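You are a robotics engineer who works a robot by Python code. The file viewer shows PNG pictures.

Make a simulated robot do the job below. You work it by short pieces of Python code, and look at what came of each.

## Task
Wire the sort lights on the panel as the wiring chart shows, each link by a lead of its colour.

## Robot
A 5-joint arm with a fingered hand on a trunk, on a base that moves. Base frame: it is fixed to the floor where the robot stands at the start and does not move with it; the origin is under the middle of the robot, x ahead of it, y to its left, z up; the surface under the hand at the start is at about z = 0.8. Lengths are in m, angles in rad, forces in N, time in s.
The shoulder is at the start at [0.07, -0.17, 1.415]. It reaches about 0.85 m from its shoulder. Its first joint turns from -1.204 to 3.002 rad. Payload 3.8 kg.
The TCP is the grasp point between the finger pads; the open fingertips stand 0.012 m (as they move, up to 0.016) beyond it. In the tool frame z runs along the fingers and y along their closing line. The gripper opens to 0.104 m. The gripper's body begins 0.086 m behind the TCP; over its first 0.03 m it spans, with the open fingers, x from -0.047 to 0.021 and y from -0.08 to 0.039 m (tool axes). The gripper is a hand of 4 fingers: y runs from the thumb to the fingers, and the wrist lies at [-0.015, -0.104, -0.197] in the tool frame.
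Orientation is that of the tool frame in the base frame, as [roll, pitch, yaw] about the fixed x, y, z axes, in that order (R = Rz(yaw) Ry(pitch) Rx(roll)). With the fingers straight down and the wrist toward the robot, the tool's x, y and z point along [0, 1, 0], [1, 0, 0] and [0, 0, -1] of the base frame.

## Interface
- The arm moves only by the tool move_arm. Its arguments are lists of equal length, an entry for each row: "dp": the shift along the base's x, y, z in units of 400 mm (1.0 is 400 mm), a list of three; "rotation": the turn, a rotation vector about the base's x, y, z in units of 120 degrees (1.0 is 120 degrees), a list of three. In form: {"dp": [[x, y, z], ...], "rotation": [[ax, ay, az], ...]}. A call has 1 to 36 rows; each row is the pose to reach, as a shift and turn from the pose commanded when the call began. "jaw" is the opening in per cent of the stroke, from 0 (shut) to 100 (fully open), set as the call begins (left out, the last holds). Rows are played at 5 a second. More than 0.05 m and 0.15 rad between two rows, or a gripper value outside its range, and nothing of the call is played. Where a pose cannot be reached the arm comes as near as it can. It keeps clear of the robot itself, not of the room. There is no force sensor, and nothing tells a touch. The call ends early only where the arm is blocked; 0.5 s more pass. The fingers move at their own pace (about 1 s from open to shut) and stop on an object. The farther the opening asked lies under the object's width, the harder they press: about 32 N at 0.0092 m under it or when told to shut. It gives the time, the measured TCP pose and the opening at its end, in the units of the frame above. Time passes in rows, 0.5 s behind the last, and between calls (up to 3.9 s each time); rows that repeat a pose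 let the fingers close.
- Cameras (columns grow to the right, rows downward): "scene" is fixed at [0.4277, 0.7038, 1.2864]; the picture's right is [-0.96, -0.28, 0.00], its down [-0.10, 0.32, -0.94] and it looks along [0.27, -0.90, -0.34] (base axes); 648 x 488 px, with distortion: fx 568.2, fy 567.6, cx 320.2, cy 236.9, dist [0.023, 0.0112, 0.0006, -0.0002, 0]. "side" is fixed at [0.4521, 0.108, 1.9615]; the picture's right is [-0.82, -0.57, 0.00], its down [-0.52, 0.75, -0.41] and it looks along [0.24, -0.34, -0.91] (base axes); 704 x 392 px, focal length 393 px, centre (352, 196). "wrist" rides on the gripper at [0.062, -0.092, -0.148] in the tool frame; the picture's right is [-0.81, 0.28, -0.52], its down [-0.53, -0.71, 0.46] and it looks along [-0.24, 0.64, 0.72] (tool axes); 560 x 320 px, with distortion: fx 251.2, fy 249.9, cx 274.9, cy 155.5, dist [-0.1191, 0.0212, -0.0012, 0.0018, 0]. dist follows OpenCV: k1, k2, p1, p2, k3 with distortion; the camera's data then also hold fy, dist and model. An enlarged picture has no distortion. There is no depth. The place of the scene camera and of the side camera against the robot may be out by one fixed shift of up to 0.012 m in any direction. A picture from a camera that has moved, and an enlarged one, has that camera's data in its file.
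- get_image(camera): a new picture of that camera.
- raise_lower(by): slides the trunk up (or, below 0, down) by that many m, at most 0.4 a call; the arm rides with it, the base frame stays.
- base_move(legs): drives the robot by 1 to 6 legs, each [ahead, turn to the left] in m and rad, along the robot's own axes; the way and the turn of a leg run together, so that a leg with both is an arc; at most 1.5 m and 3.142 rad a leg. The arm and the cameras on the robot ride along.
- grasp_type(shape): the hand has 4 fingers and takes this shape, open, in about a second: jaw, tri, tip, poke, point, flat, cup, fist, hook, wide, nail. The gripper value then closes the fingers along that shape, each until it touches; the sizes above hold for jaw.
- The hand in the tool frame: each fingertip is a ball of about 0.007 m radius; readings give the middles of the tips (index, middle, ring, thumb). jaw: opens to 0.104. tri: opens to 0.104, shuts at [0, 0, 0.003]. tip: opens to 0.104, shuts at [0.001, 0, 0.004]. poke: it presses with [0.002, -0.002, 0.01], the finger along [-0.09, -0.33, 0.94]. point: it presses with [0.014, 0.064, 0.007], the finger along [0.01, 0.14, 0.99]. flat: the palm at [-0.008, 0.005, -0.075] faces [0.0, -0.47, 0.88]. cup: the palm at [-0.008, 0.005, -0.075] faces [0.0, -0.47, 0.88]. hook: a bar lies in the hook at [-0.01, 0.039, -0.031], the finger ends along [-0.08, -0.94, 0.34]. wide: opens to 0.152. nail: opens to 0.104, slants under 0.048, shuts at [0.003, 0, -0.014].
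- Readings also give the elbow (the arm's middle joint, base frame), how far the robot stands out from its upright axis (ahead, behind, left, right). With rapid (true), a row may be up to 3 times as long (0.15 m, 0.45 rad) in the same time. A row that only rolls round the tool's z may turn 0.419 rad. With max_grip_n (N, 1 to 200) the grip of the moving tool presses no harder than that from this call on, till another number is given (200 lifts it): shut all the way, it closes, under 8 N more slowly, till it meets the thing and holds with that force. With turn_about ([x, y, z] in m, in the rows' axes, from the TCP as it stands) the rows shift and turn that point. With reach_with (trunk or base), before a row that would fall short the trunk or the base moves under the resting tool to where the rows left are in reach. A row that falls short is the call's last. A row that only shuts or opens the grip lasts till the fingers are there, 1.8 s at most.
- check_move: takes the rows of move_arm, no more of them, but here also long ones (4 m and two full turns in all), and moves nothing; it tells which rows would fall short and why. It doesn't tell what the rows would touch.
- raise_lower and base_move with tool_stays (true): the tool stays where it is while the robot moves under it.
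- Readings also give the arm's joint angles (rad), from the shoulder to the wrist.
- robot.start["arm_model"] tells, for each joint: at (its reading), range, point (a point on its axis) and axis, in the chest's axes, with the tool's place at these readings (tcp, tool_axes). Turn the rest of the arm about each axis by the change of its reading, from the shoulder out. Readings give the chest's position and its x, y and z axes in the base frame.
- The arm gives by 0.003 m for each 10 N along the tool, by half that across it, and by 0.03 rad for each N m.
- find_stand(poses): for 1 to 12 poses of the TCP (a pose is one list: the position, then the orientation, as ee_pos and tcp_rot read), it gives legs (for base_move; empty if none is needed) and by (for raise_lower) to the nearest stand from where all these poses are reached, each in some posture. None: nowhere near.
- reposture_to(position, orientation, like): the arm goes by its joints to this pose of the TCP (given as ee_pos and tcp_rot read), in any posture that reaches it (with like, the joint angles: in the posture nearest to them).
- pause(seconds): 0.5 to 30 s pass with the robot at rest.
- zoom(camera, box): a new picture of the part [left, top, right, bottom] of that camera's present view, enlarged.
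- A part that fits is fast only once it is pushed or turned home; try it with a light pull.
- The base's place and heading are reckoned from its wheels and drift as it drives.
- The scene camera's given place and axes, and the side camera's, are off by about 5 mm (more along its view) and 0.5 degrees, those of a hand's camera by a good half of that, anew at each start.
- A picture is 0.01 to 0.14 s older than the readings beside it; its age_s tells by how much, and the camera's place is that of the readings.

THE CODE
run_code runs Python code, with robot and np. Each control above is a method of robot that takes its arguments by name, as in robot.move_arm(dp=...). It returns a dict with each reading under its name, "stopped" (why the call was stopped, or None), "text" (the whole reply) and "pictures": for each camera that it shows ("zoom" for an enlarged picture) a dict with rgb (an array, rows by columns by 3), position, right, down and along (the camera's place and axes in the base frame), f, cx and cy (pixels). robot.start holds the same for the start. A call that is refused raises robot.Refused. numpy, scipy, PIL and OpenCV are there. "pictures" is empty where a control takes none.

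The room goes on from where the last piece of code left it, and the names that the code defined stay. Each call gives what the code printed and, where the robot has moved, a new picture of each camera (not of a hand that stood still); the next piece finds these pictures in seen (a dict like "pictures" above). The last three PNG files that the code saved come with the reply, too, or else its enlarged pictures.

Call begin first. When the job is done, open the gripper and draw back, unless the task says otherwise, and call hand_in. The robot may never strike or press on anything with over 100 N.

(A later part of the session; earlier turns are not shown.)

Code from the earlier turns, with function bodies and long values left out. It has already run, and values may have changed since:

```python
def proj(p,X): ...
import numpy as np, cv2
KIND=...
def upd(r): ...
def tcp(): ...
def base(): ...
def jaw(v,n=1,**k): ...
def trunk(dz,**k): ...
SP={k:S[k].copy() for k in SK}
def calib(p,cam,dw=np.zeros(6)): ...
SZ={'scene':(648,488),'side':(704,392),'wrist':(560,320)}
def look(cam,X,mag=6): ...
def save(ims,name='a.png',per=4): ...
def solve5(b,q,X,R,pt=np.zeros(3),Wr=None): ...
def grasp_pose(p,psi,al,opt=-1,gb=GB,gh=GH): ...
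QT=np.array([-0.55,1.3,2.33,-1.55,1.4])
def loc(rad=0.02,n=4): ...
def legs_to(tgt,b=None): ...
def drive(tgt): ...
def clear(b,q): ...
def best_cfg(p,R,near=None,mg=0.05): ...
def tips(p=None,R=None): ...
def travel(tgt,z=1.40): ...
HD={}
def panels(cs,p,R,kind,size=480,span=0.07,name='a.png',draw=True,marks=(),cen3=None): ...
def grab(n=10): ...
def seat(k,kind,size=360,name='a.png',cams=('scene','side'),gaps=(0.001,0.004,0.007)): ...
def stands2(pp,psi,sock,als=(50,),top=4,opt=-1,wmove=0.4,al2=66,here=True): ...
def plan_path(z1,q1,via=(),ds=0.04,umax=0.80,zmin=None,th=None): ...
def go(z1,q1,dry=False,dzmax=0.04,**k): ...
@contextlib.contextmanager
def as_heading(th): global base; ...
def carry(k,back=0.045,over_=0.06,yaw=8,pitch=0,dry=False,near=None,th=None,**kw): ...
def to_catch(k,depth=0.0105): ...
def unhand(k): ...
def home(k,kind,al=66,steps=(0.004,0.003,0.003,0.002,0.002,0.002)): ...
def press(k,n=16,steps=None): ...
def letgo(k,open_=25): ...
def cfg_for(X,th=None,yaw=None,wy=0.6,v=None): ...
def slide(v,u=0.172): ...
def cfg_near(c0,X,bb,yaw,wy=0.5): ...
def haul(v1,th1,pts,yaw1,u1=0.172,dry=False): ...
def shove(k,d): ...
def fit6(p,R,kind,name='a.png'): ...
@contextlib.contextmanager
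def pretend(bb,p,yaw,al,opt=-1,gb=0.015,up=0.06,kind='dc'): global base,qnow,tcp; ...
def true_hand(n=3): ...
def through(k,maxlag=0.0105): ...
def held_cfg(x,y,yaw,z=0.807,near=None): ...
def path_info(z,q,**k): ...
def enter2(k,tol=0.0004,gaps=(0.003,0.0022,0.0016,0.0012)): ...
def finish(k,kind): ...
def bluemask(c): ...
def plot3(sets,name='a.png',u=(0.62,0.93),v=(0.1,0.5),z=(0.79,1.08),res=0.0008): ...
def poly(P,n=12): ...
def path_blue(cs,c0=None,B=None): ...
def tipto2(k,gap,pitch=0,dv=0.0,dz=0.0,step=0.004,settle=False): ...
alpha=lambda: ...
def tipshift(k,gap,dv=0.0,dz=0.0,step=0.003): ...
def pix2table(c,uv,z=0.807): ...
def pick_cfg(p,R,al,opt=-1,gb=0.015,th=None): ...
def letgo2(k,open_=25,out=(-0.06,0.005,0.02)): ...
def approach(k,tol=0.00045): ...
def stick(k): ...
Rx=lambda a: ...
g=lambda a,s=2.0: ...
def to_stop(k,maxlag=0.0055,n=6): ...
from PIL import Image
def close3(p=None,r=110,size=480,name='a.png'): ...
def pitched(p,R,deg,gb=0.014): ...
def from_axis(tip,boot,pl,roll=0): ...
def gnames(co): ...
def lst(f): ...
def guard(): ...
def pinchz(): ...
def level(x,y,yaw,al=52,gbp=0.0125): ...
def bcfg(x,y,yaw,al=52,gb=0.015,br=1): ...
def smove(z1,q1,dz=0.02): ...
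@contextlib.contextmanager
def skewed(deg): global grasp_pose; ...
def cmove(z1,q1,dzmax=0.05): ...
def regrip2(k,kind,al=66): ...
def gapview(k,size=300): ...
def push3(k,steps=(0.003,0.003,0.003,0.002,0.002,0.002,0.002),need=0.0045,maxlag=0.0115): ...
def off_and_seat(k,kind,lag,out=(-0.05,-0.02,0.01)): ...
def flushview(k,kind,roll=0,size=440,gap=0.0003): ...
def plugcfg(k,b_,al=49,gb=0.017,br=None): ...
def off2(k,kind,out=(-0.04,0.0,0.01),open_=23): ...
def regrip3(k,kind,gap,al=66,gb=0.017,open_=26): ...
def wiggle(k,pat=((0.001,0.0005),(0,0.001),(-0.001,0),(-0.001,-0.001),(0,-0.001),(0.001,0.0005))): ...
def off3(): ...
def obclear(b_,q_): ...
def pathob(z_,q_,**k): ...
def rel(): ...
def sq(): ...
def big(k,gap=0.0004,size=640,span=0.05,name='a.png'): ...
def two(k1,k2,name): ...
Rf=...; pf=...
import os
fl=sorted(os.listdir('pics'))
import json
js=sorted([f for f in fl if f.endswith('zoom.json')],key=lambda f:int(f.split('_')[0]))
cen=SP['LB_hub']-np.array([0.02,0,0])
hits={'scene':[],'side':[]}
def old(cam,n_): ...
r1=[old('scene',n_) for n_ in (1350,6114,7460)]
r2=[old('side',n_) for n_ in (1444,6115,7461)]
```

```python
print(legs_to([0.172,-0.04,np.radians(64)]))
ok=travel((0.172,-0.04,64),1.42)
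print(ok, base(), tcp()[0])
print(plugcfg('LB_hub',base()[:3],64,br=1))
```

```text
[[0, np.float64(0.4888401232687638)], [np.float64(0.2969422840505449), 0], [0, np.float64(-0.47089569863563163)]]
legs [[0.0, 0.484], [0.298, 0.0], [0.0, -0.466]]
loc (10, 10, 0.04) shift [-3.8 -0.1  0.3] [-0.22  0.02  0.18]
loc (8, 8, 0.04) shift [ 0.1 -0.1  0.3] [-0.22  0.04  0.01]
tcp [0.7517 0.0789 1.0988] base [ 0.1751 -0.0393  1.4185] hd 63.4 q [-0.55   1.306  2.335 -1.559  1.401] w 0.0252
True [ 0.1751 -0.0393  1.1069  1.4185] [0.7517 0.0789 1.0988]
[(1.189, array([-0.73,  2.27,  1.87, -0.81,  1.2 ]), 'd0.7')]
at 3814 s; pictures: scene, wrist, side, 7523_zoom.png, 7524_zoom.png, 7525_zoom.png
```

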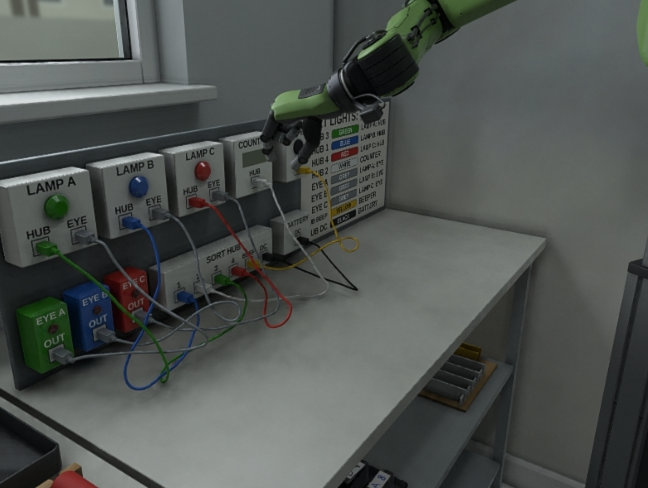

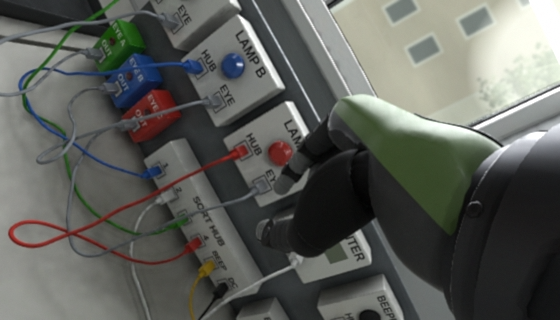

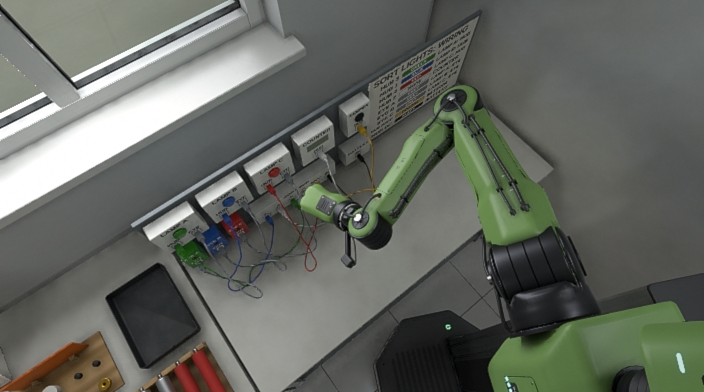

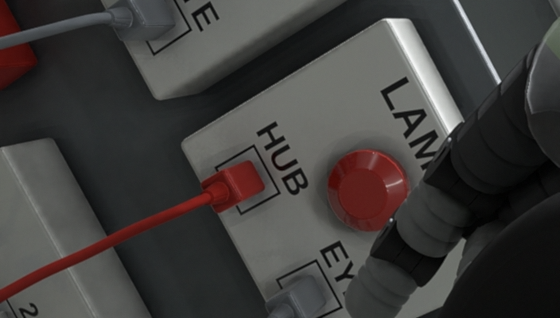

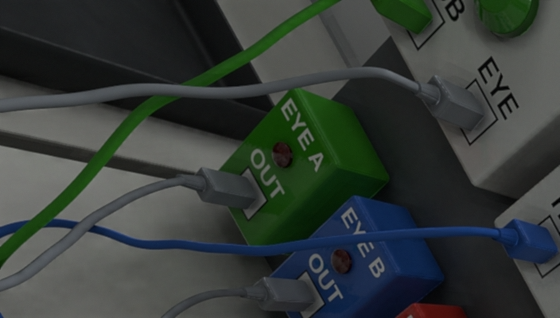

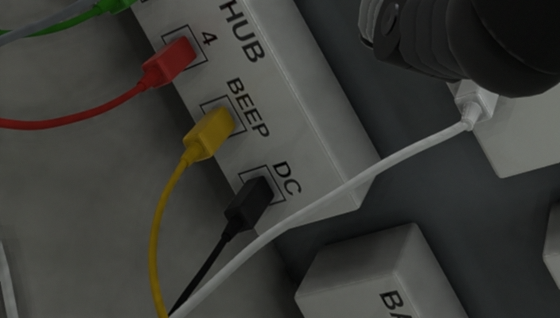

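```python
gp_,gR_=grasp_pose(SP['LB_hub']-np.array([0.0009,0,0]),0,np.radians(64),-1,0.017,0.0)
z_,q_=best_cfg(gp_-np.array([0.004,0,0]),gR_,np.array([-0.73,2.27,1.87,-0.81,1.2]))
qb,_=solve5(np.r_[base()[:3],z_],q_,gp_-np.array([0.034,0,0]),gR_)
print(z_,q_,qb, clear(np.r_[base()[:3],z_],q_), obclear(np.r_[base()[:3],z_],q_))
VIA=[(0.76,0.18,1.11),(0.80,0.26,1.09)]
pathob(z_+0.04,qb,via=VIA)
```

```text
1.1886372757535268 [-0.73    2.2681  1.866  -0.8029  1.2004] [-0.7136  2.2795  1.9751 -0.9033  1.2041] 0.012130271469336214 0.07335134103731152
clear 0.031 ob [0.13 0.14 0.14 0.15 0.17 0.15 0.11]
[[0.76 0.76 0.76 0.78 0.79 0.82 0.85]
 [0.11 0.15 0.19 0.22 0.25 0.26 0.27]
 [1.1  1.11 1.11 1.1  1.09 1.08 1.06]]
lean [31, 35, 41, 47, 55, 60, 64]
z [1.39 1.37 1.34 1.3  1.27 1.25 1.23]
margin [0.15 0.15 0.17 0.24 0.33 0.32 0.29]
at 3814 s; pictures: none, as the robot has not moved
```

```python
jaw(24)
assert go(z_+0.04,qb,via=VIA)
loc(0.004,3)
print(tcp()[0],alpha())
close3(tcp()[0]+np.array([0.015,0,-0.02]),r=170)
```

```text
loc (5, 5, 0.03) shift [0.4 1.1 0.3] [-0.08 -0.15 -0.13]
[0.85   0.272  1.0596] 64.18260828293074
at 3828 s; pictures: scene, wrist, side, a.png
```

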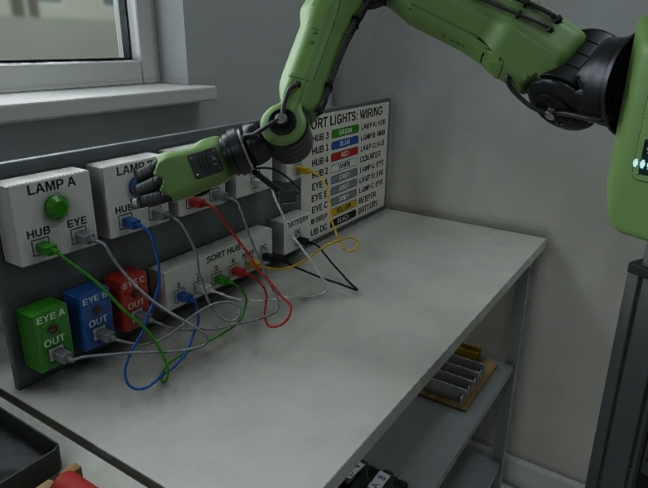

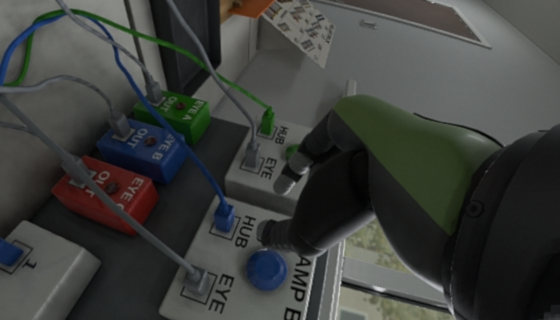

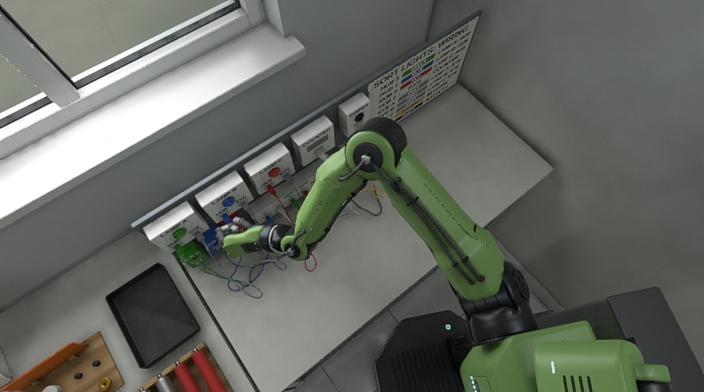

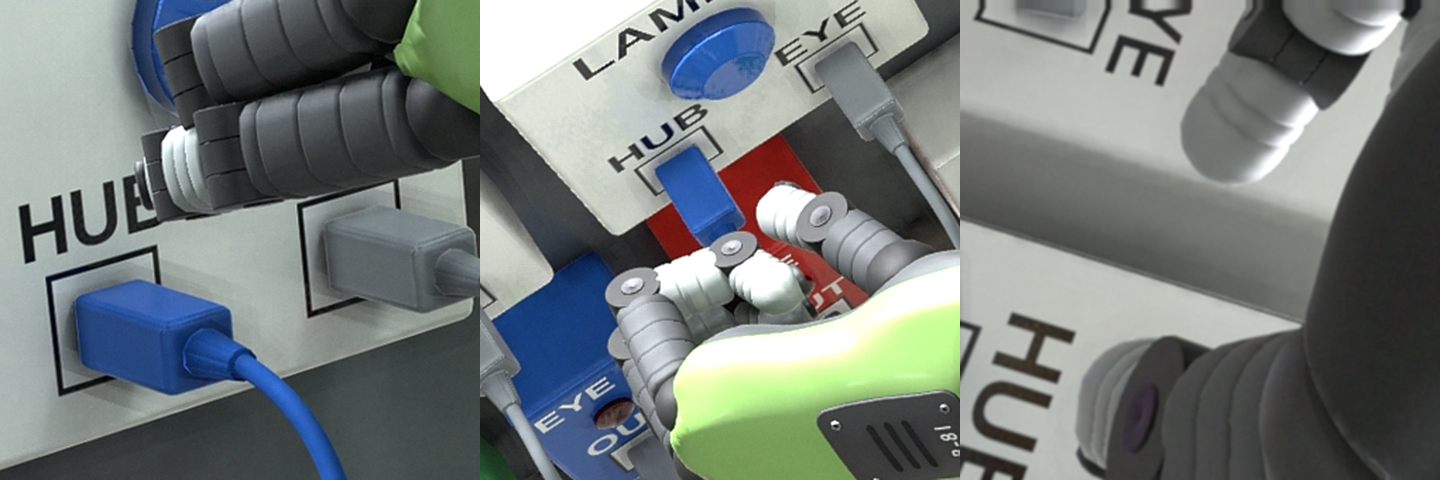

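```python
regrip3('LB_hub','usb',0.0009,al=64,open_=24)
print(tips()-SP['LB_hub'])
close3(SP['LB_hub']-np.array([0.018,0,0]),r=130)
```

```text
err [10.5  0.3  0.8] (11, 11, 0.03)
err [11.  -0.4  0.3] (11, 11, 0.04)
err [ 5.8  0.6 -0.3] (11, 11, 0.04)
err [-0.3  0.2 -0.2] (12, 12, 0.06)
[[-0.0162  0.0187  0.0011]
 [-0.0174 -0.0222  0.0013]]
at 3836 s; pictures: scene, wrist, side, a.png
```

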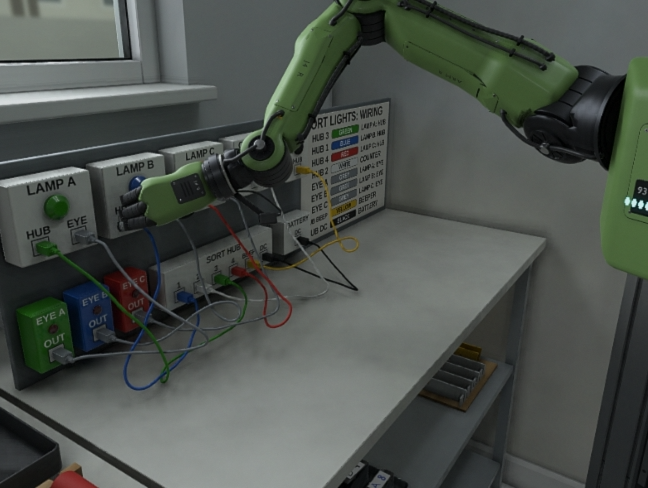

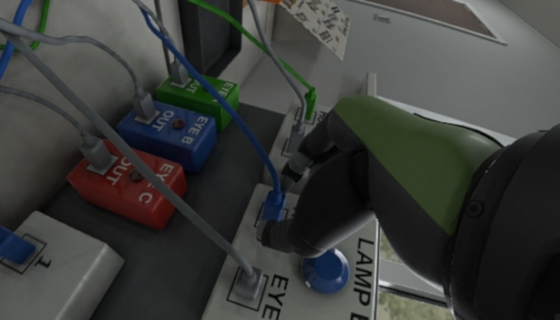

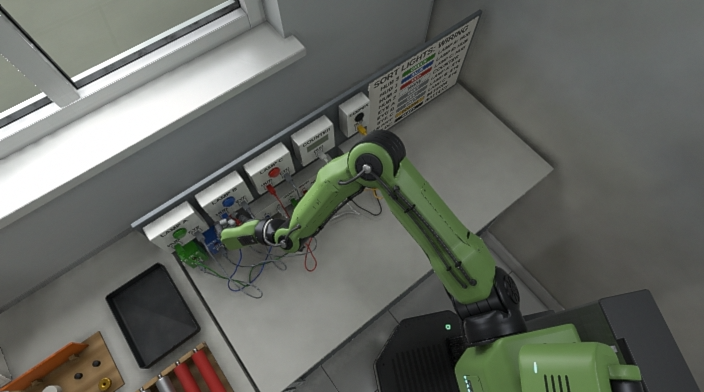

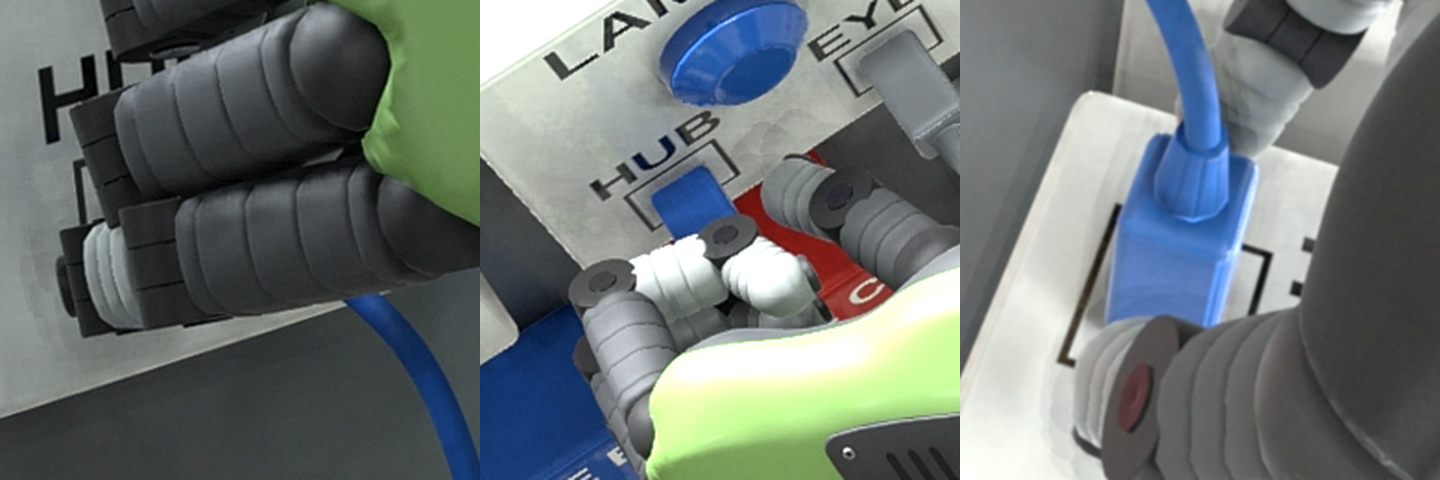

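```python
grab(16)
push3('LB_hub',steps=(0.002,0.002,0.002,0.0015,0.0015),maxlag=0.0062)
```

```text
w 9.7 index [ 3.2 11.6  4.4] thumb [  1.5 -12.1   2.8]
cmd 2.0 moved [-0.6  0.2 -1.6] lag 2.6 w 9.1 index [ 1.4 11.2  4.2] thumb [  1.5 -12.1   2.8]
cmd 4.0 moved [-0.6 -0.2 -0.5] lag 4.6 w 9.2 index [ 1.4 11.2  4.2] thumb [  1.5 -12.1   2.8]
cmd 6.0 moved [-0.5  2.  -0.1] lag 6.5 w 9.2 index [ 1.4 11.2  4.2] thumb [  2.4 -11.8   3.1]
at 3841 s; pictures: scene, wrist, side, a.png
```

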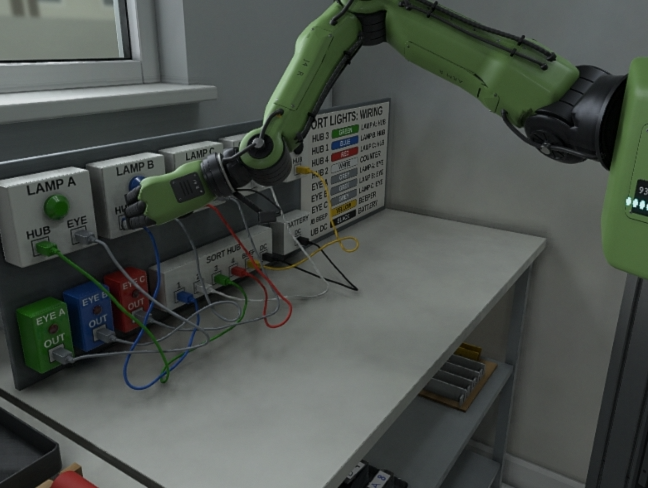

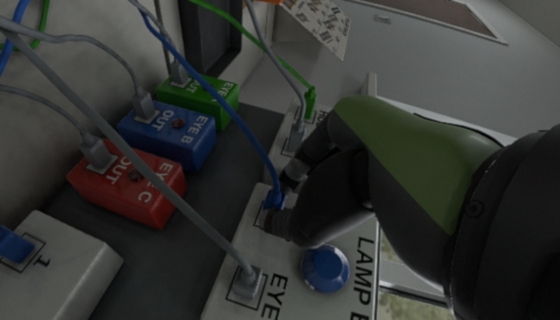

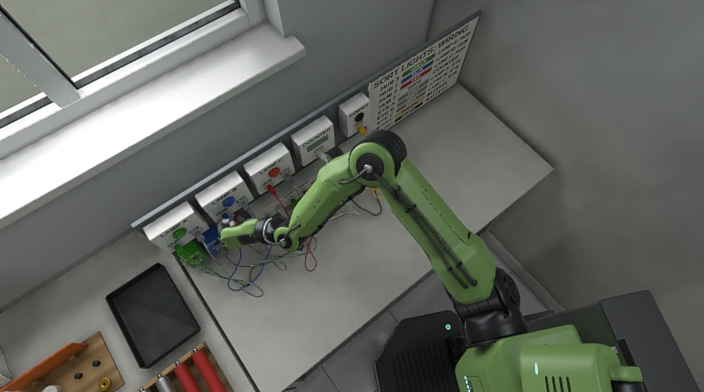

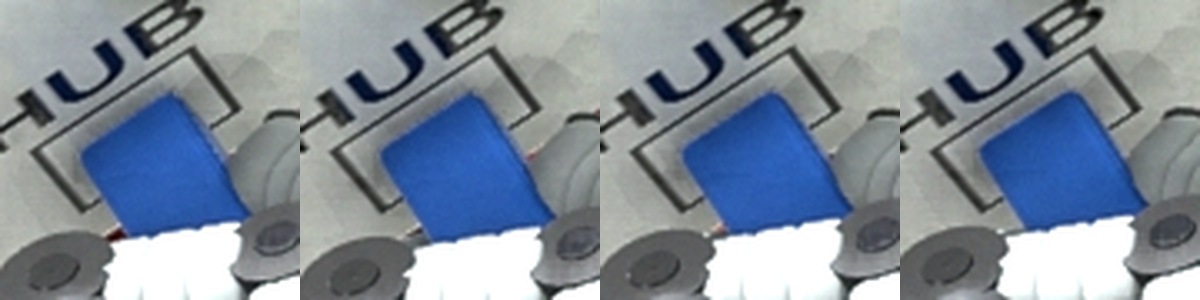

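```python
lag0=HD['lag']
a0=gapview('LB_hub')
push3('LB_hub',steps=(0.0015,),maxlag=0.003)
a1=gapview('LB_hub')
HD['lag']=lag0+HD['lag']-0.001
print(HD['lag'])
off3()
save([a0,a1],'b.png')
_=seat('LB_hub','usb',cams=('scene','side'),name='a.png',size=500)
print(tcp()[0])
```

```text
cmd 1.5 moved [ 0.2 -0.3  0.1] lag 1.3 w 9.6 index [ 1.4 11.2  4.2] thumb [  2.4 -11.8   3.1]
0.006767966010072284
LB_hub face [-0.8  0.2  0.1] yaw -0.9 nose-up 0.1 roll -0.9 ['106/112(pin 2)', '68/133(pin 0)']
[0.8347 0.2681 1.0754]
at 3848 s; pictures: scene, wrist, side, b.png, a.png
```

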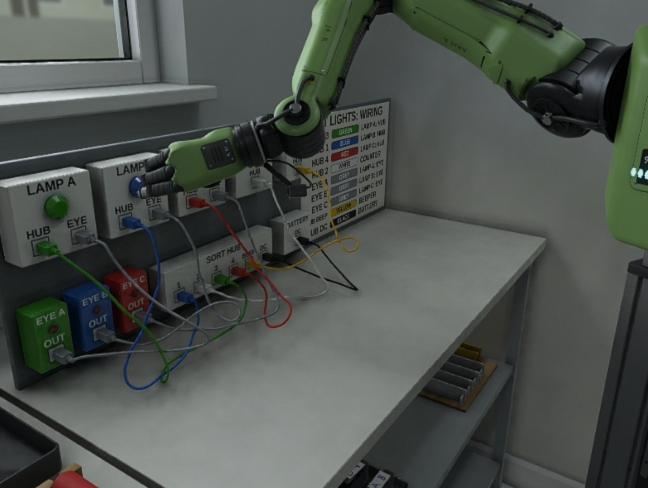

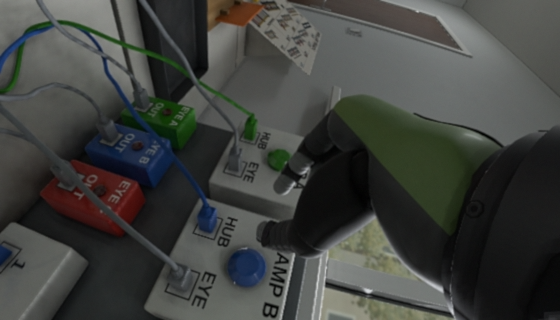

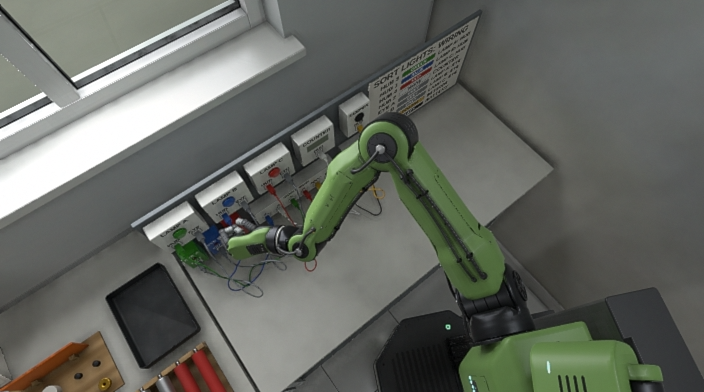

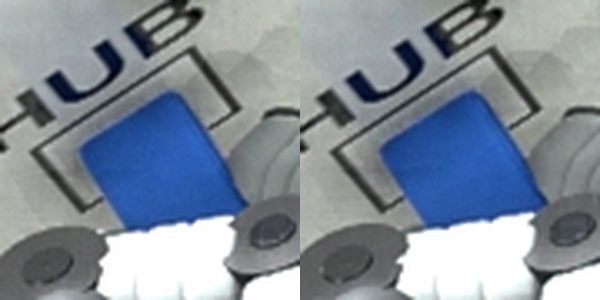

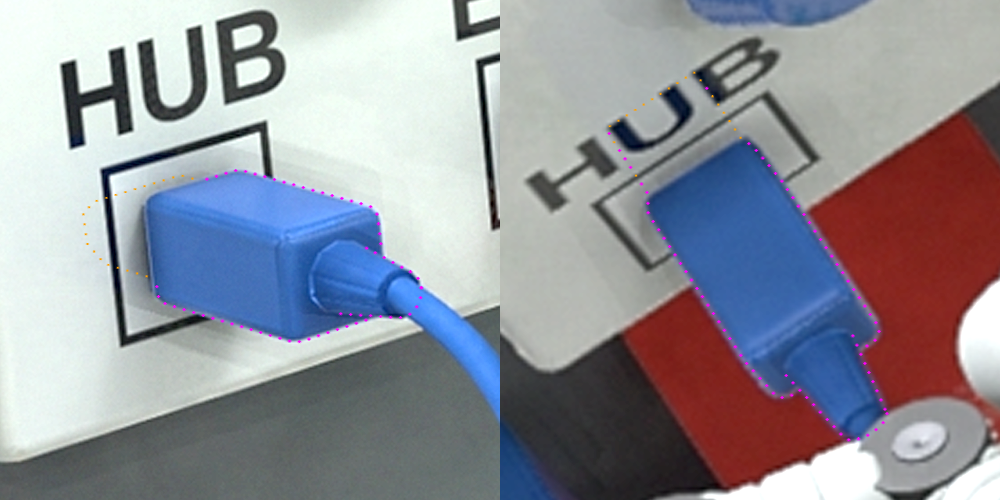

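```python
VIA=[(0.78,0.24,1.11),(0.755,0.15,1.11)]
pathob(1.42,QT,via=VIA)
assert go(1.42,QT,via=VIA)
print(tcp()[0], base())
A=big('LB_hub',size=500)
c=look('scene',np.array([0.93,-0.37,0.98]),4)
Image.fromarray(g(c['rgb'])).resize((1100,828),Image.LANCZOS).save('a.png')
c=look('scene',np.array([0.82,0.25,0.90]),1.9)
Image.fromarray(g(c['rgb'])).resize((1296,976),Image.LANCZOS).save('b.png')
Image.fromarray(np.hstack(A)).save('c.png')
```

```text
clear 0.048 ob [0.16 0.17 0.16 0.14 0.14 0.13 0.14]
[[0.81 0.78 0.77 0.76 0.75 0.75 0.75]
 [0.25 0.24 0.21 0.18 0.14 0.11 0.08]
 [1.09 1.11 1.11 1.11 1.11 1.1  1.1 ]]
lean [60, 54, 47, 41, 35, 31, 27]
z [1.25 1.28 1.31 1.34 1.37 1.4  1.42]
margin [0.35 0.26 0.2  0.16 0.14 0.15 0.18]
[0.7523 0.0775 1.0951] [ 0.1747 -0.0359  1.1053  1.4157]
at 3863 s; pictures: scene, wrist, side, a.png, b.png, c.png
```

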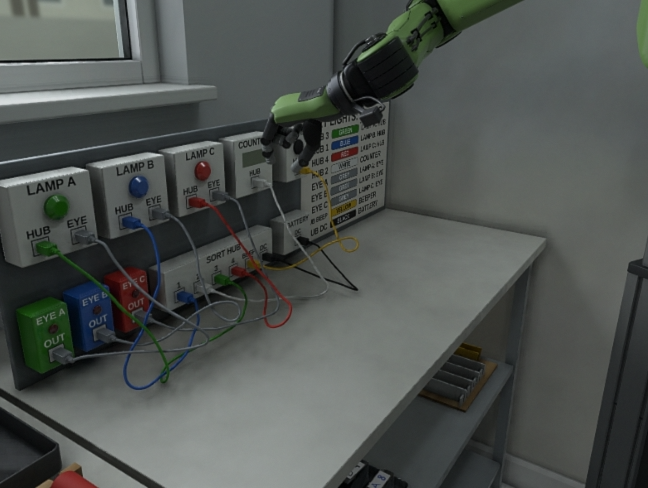

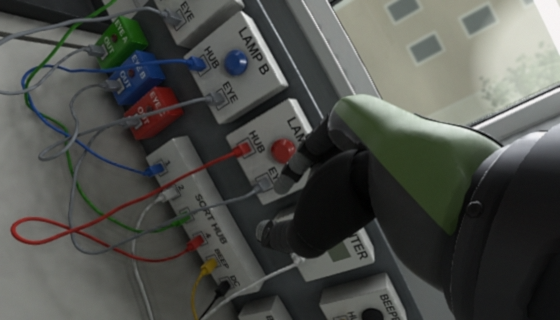

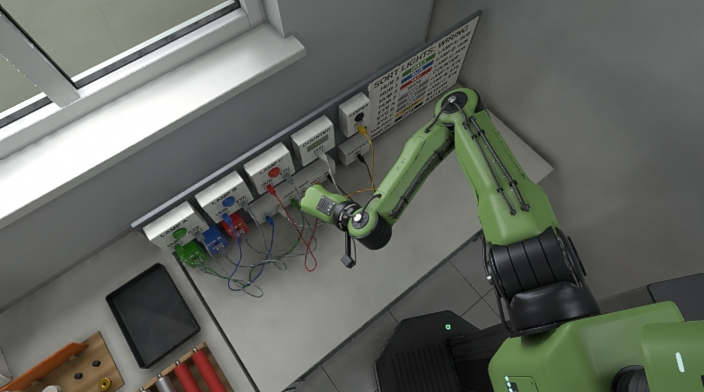

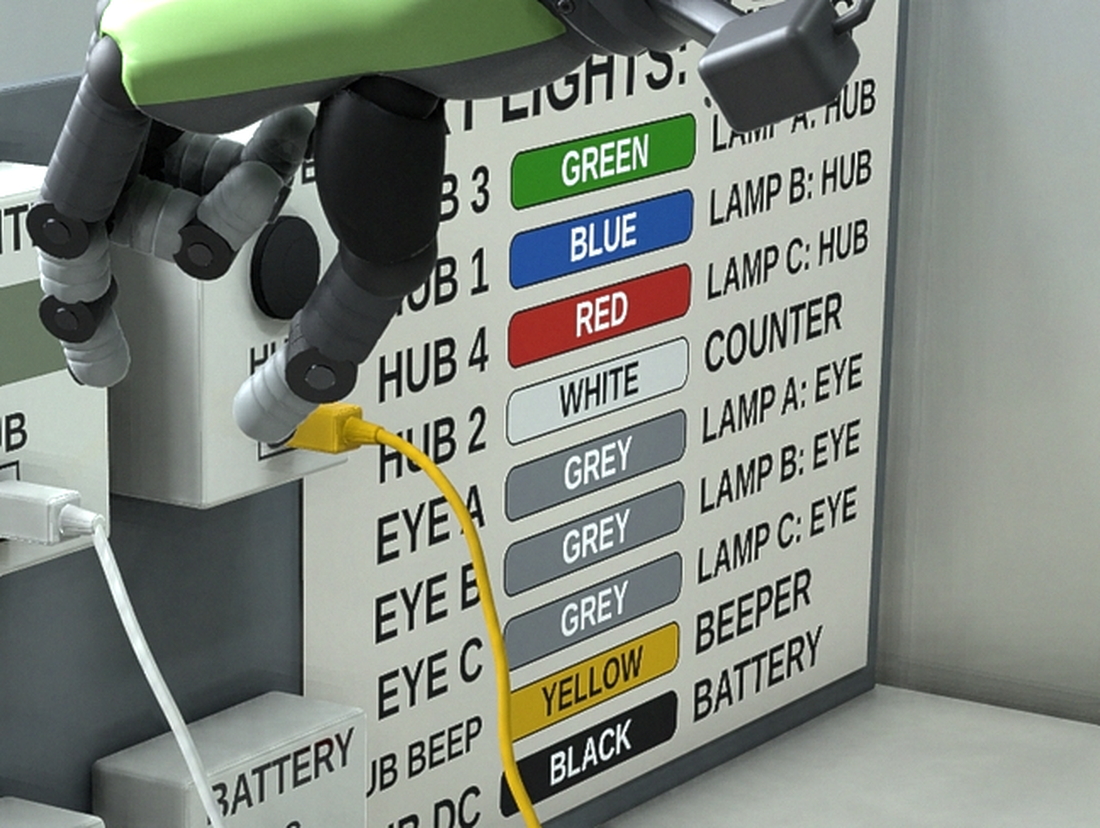

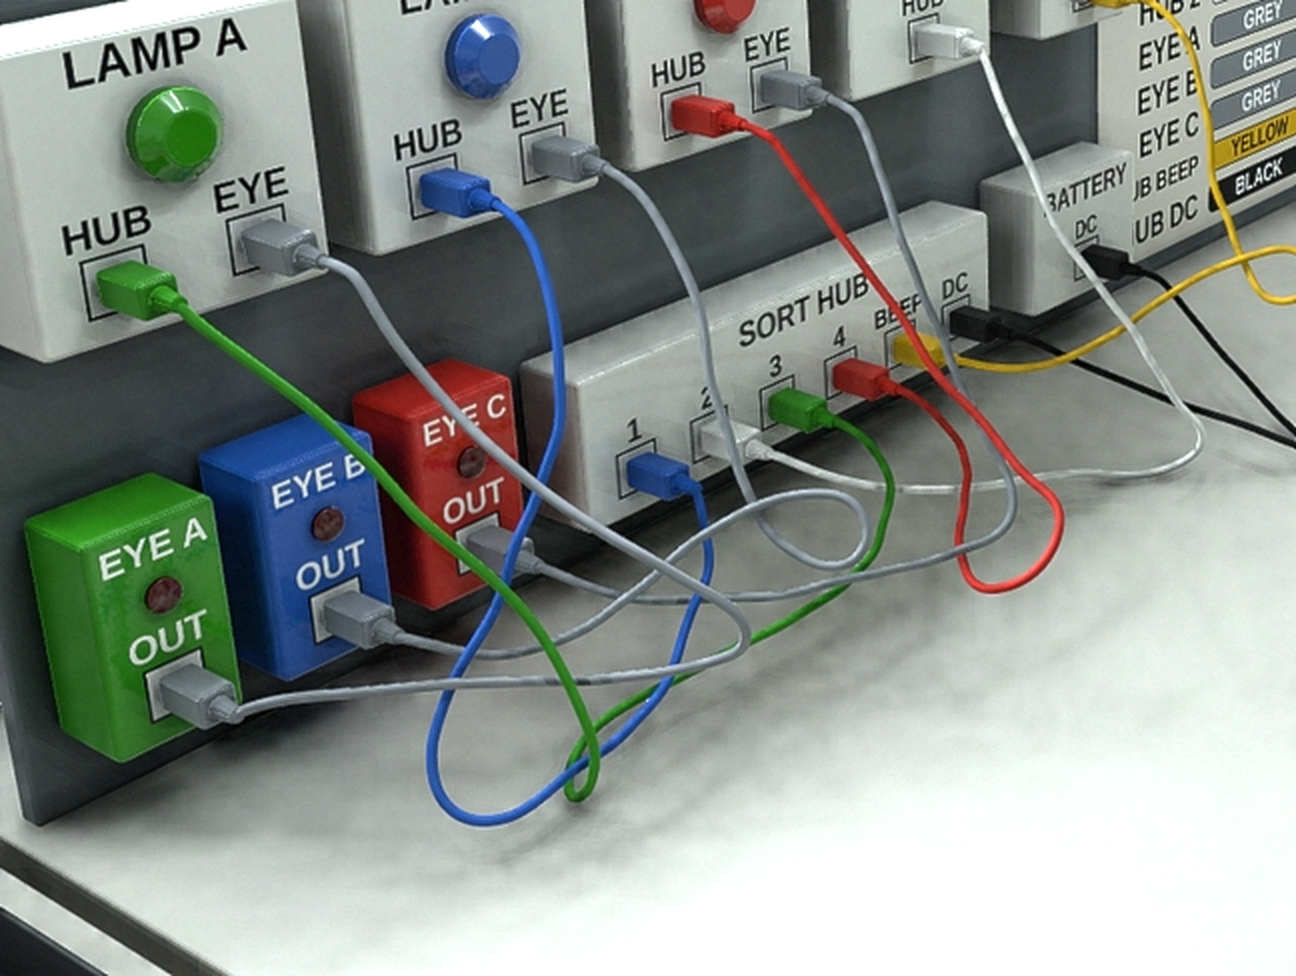

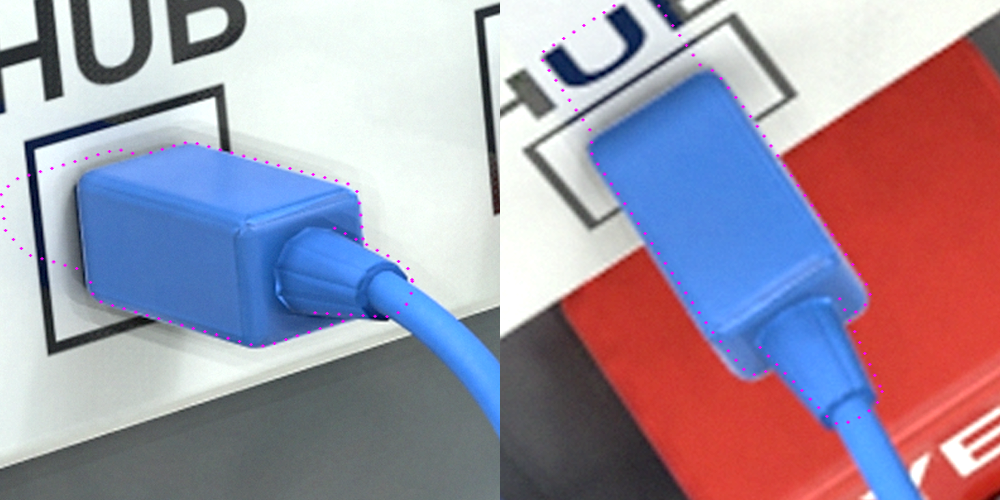

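```python
jaw(100)
trunk(0.04)
r_=upd(robot.base_move(legs=[[-0.14,0]])); print(r_['stopped'], base(), tcp()[0])
upd(robot.pause(seconds=5))
for k in SP: _=seat(k,KIND[k],cams=('scene','side'),name='t.png')
now=robot.get_image(camera='side')['pictures']['side']['rgb']
Image.fromarray(np.vstack([np.asarray(robot.start['pictures']['side']['rgb']),np.asarray(now)]).astype(np.uint8)).resize((1056,1176),Image.LANCZOS).save('a.png')
```

```text
None [ 0.1136 -0.1582  1.1019  1.4561] [ 0.6911 -0.0449  1.1346]
LA_hub face [-0.4  0.   0. ] yaw 0.1 nose-up -0.1 roll -4.2 ['97/113(pin 3)', '87/135(pin 2)']
LA_eye face [-1.   0.1 -0.1] yaw 0.1 nose-up 0.8 roll -10.4 ['80/105(pin 0)', '105/124(pin 0)']
LB_hub face [-0.7  0.2  0. ] yaw -0.8 nose-up 0.0 roll -0.9 ['107/113(pin 3)', '72/131(pin 0)']
LB_eye face [-0.8  0.2  0.2] yaw -0.6 nose-up 0.1 roll 2.6 ['69/110(pin 0)', '85/123(pin 0)']
LC_hub face [-0.3 -0.   0.1] yaw -0.0 nose-up -0.0 roll 0.6 ['111/115(pin 0)', '93/129(pin 1)']
LC_eye face [-0.7  0.1 -0.1] yaw -0.9 nose-up 1.0 roll 2.3 ['94/111(pin 0)', '76/115(pin 0)']
CNT face [-0.5  0.2  0.1] yaw 1.8 nose-up 0.2 roll 0.9 ['109/115(pin 0)', '75/127(pin 3)']
BEEPER face [-0.2  0.  -0.1] yaw 0.2 nose-up 0.3 roll 2.9 ['104/125(pin 0)', '109/123(pin 0)']
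EA face [-0.4  0.1  0. ] yaw -0.1 nose-up 0.3 roll -2.9 ['88/107(pin 0)', '84/112(pin 0)']
EB face [-1.1  0.4  0.3] yaw 0.9 nose-up 0.9 roll 3.7 ['102/107(pin 0)', '77/120(pin 0)']
EC face [-1.   0.3  0.4] yaw 0.5 nose-up 0.6 roll 0.9 ['81/89(pin 0)', '75/125(pin 0)']
H1 face [-0.5 -0.6 -0.1] yaw -0.7 nose-up -0.0 roll -0.3 ['101/115(pin 2)', '113/133(pin 7)']
H2 face [-1.5  0.1  0.4] yaw -0.6 nose-up 0.1 roll -1.2 ['83/98(pin 1)', '67/116(pin 0)']
H3 face [-0.5  0.  -0. ] yaw 0.0 nose-up 1.0 roll 0.4 ['95/114(pin 0)', '94/128(pin 0)']
H4 face [-0.4 -0.   0.2] yaw 0.3 nose-up 0.3 roll 1.9 ['96/113(pin 0)', '112/131(pin 2)']
HBEEP face [-0.3  0.1  0.1] yaw 0.7 nose-up -0.2 roll 2.4 ['59/79(pin 0)', '108/127(pin 0)']
HDC face [-0.4  0.1  0. ] yaw 0.3 nose-up -0.3 roll 2.5 ['87/117(pin 0)', '81/123(pin 0)']
BAT face [-0.3  0.2 -0. ] yaw 0.0 nose-up 0.1 roll -10.4 ['104/113(pin 0)', '111/121(pin 0)']
at 3903 s; pictures: scene, wrist, side, t.png, a.png
```

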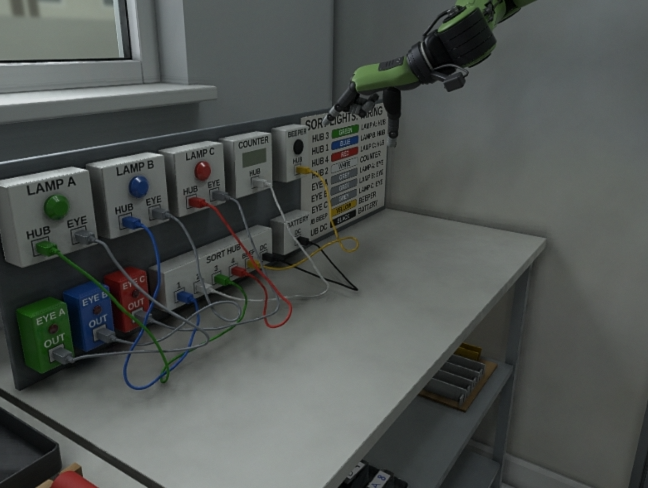

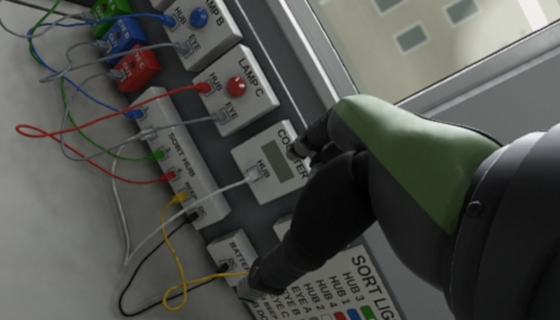

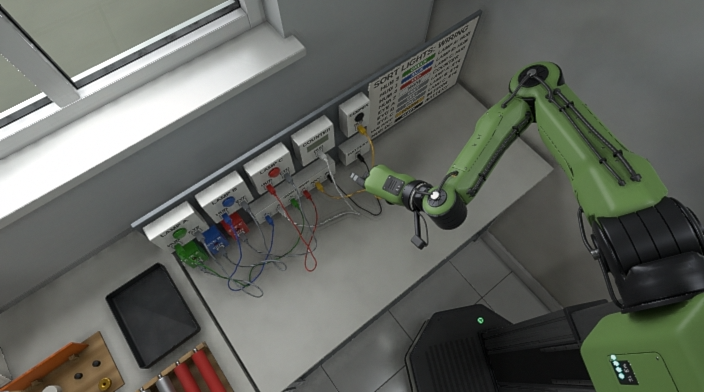

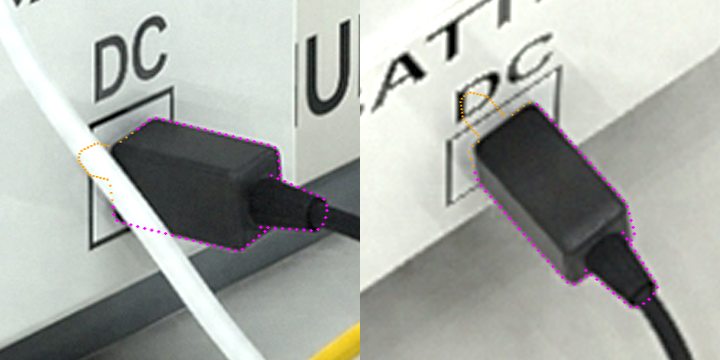

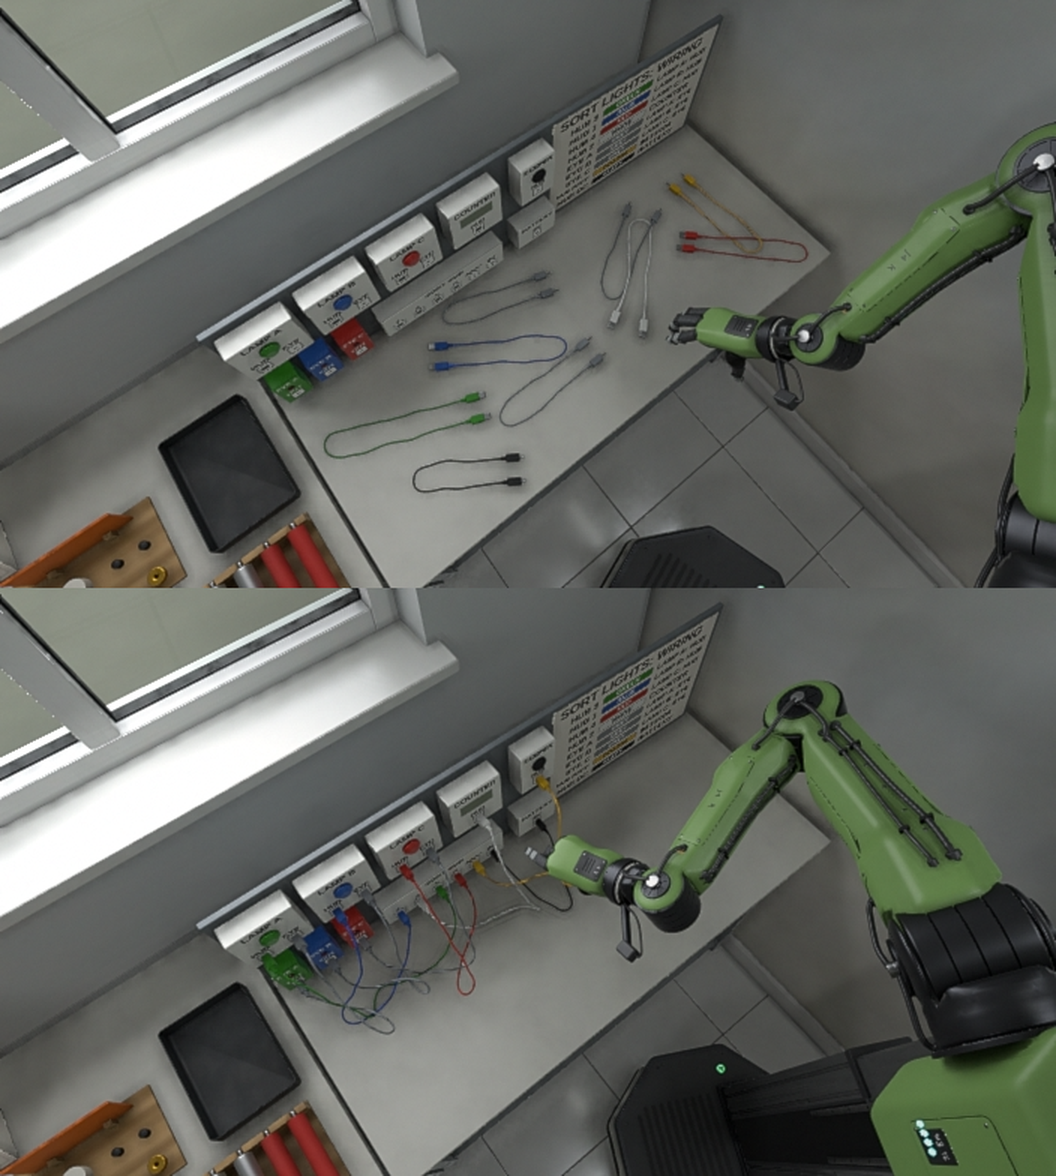

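```python
js=sorted([f for f in os.listdir('pics') if f.endswith('zoom.json')],key=lambda f:int(f.split('_')[0]))
CAMS=[]
for f in js:
    d=json.load(open('pics/'+f)); pos=np.array(d['position'])
    cam='scene' if np.linalg.norm(pos-[0.4277,0.7038,1.2864])<0.01 else 'side' if np.linalg.norm(pos-[0.4521,0.108,1.9615])<0.01 else None
    if cam is None or d['f']<(2500 if cam=='scene' else 1700): continue
    CAMS.append((f,cam,calib({k_:(np.array(v) if isinstance(v,list) else v) for k_,v in d.items()},cam)))
def seatshots(k,cam):
    X=SP[k]-np.array([0.014,0,0]); w_,h_=SZ[cam]
    return [(f,c) for f,cm,c in CAMS if cm==cam and np.linalg.norm(proj(c,X)-[w_/2,h_/2])<4]
rows=[]
for k in ('H2','EB','EC'):
    S=seatshots(k,'scene'); print(k,[f.split('_')[0] for f,c in S])
    oldS=[s for s in S if int(s[0].split('_')[0])<7000]
    row=[]
    for f,c in (oldS[-1] if len(oldS)<2 else oldS[-2],oldS[-1],S[-1]):
        c=dict(c); c['rgb']=np.array(Image.open('pics/'+f.replace('.json','.png')).convert('RGB'))
        a=panels([c],SP[k]-np.array([0.0004,0,0]),np.eye(3),KIND[k],size=440,span=0.048,name=None,cen3=SP[k]-np.array([0.018,0,0]))[0]
        cv2.putText(a,k+' '+f.split('_')[0],(4,16),0,0.55,(255,0,0),2); row.append(a)
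    rows.append(np.hstack(row))
Image.fromarray(np.vstack(rows)).save('a.png')
```

```text
H2 ['3024', '3081', '5746', '7480', '7653']
EB ['865', '914', '3605', '7474', '7647']
EC ['916', '7476', '7649']
at 3903 s; pictures: a.png
```

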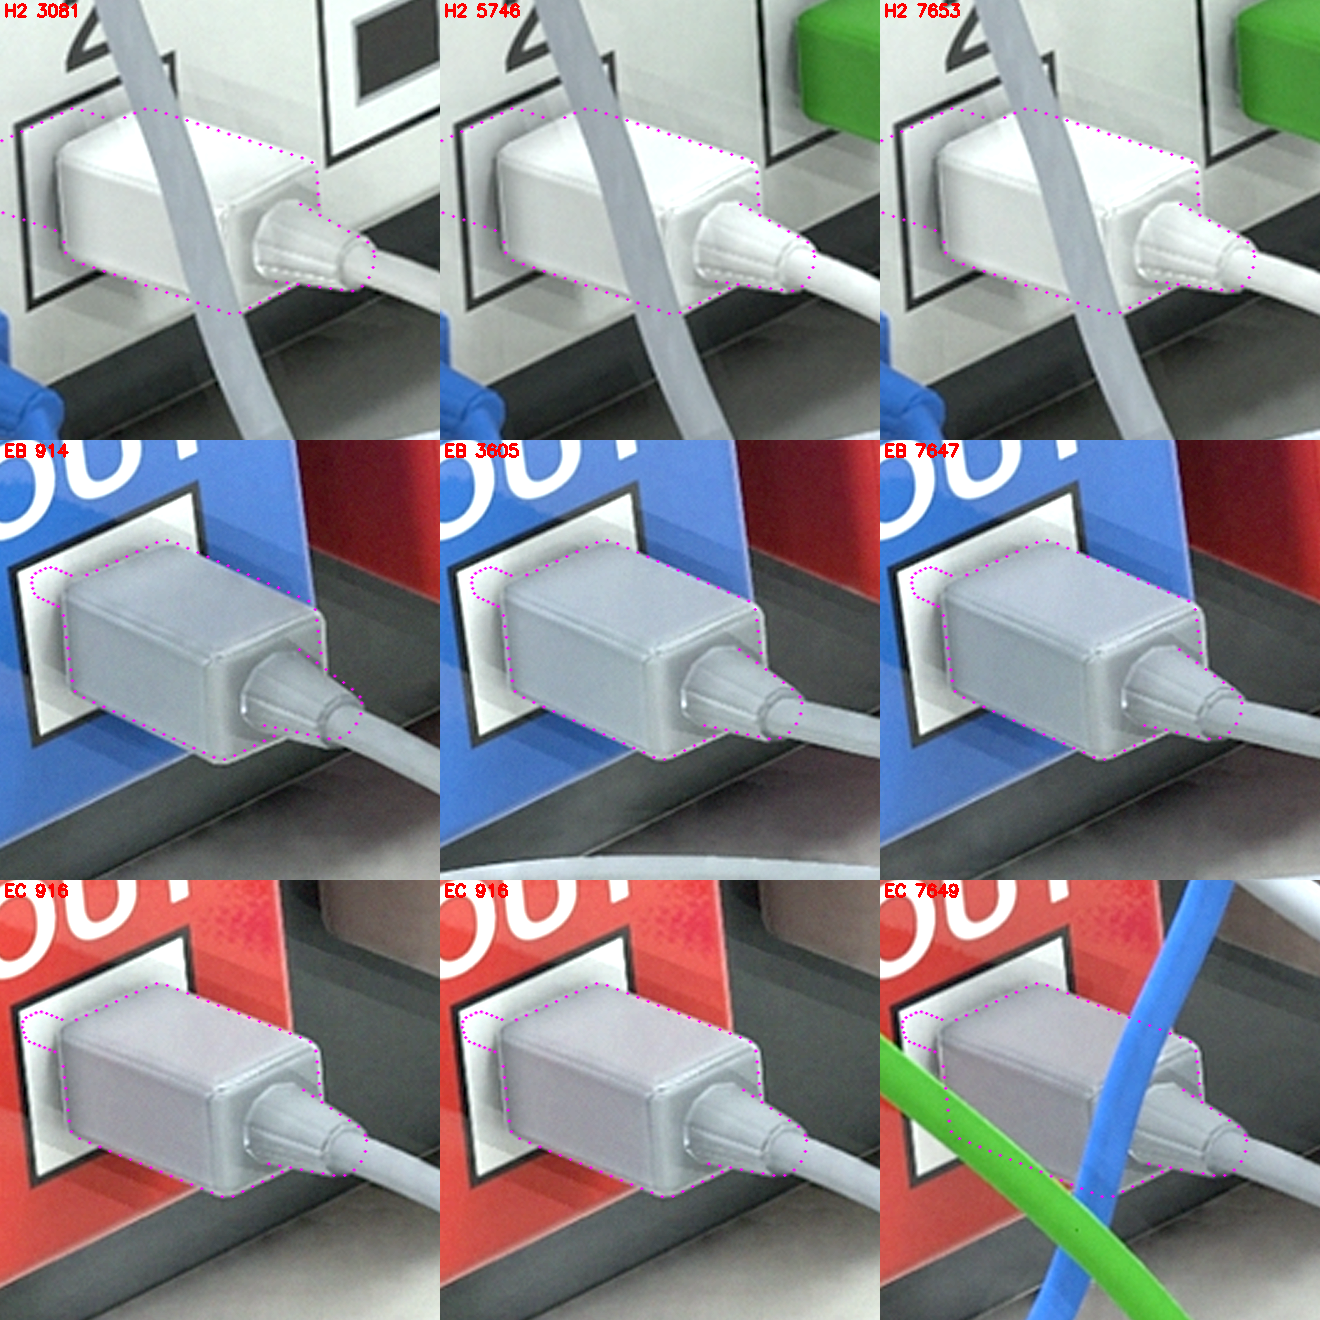

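Request:
hand_in()

```text
Handed in.
```

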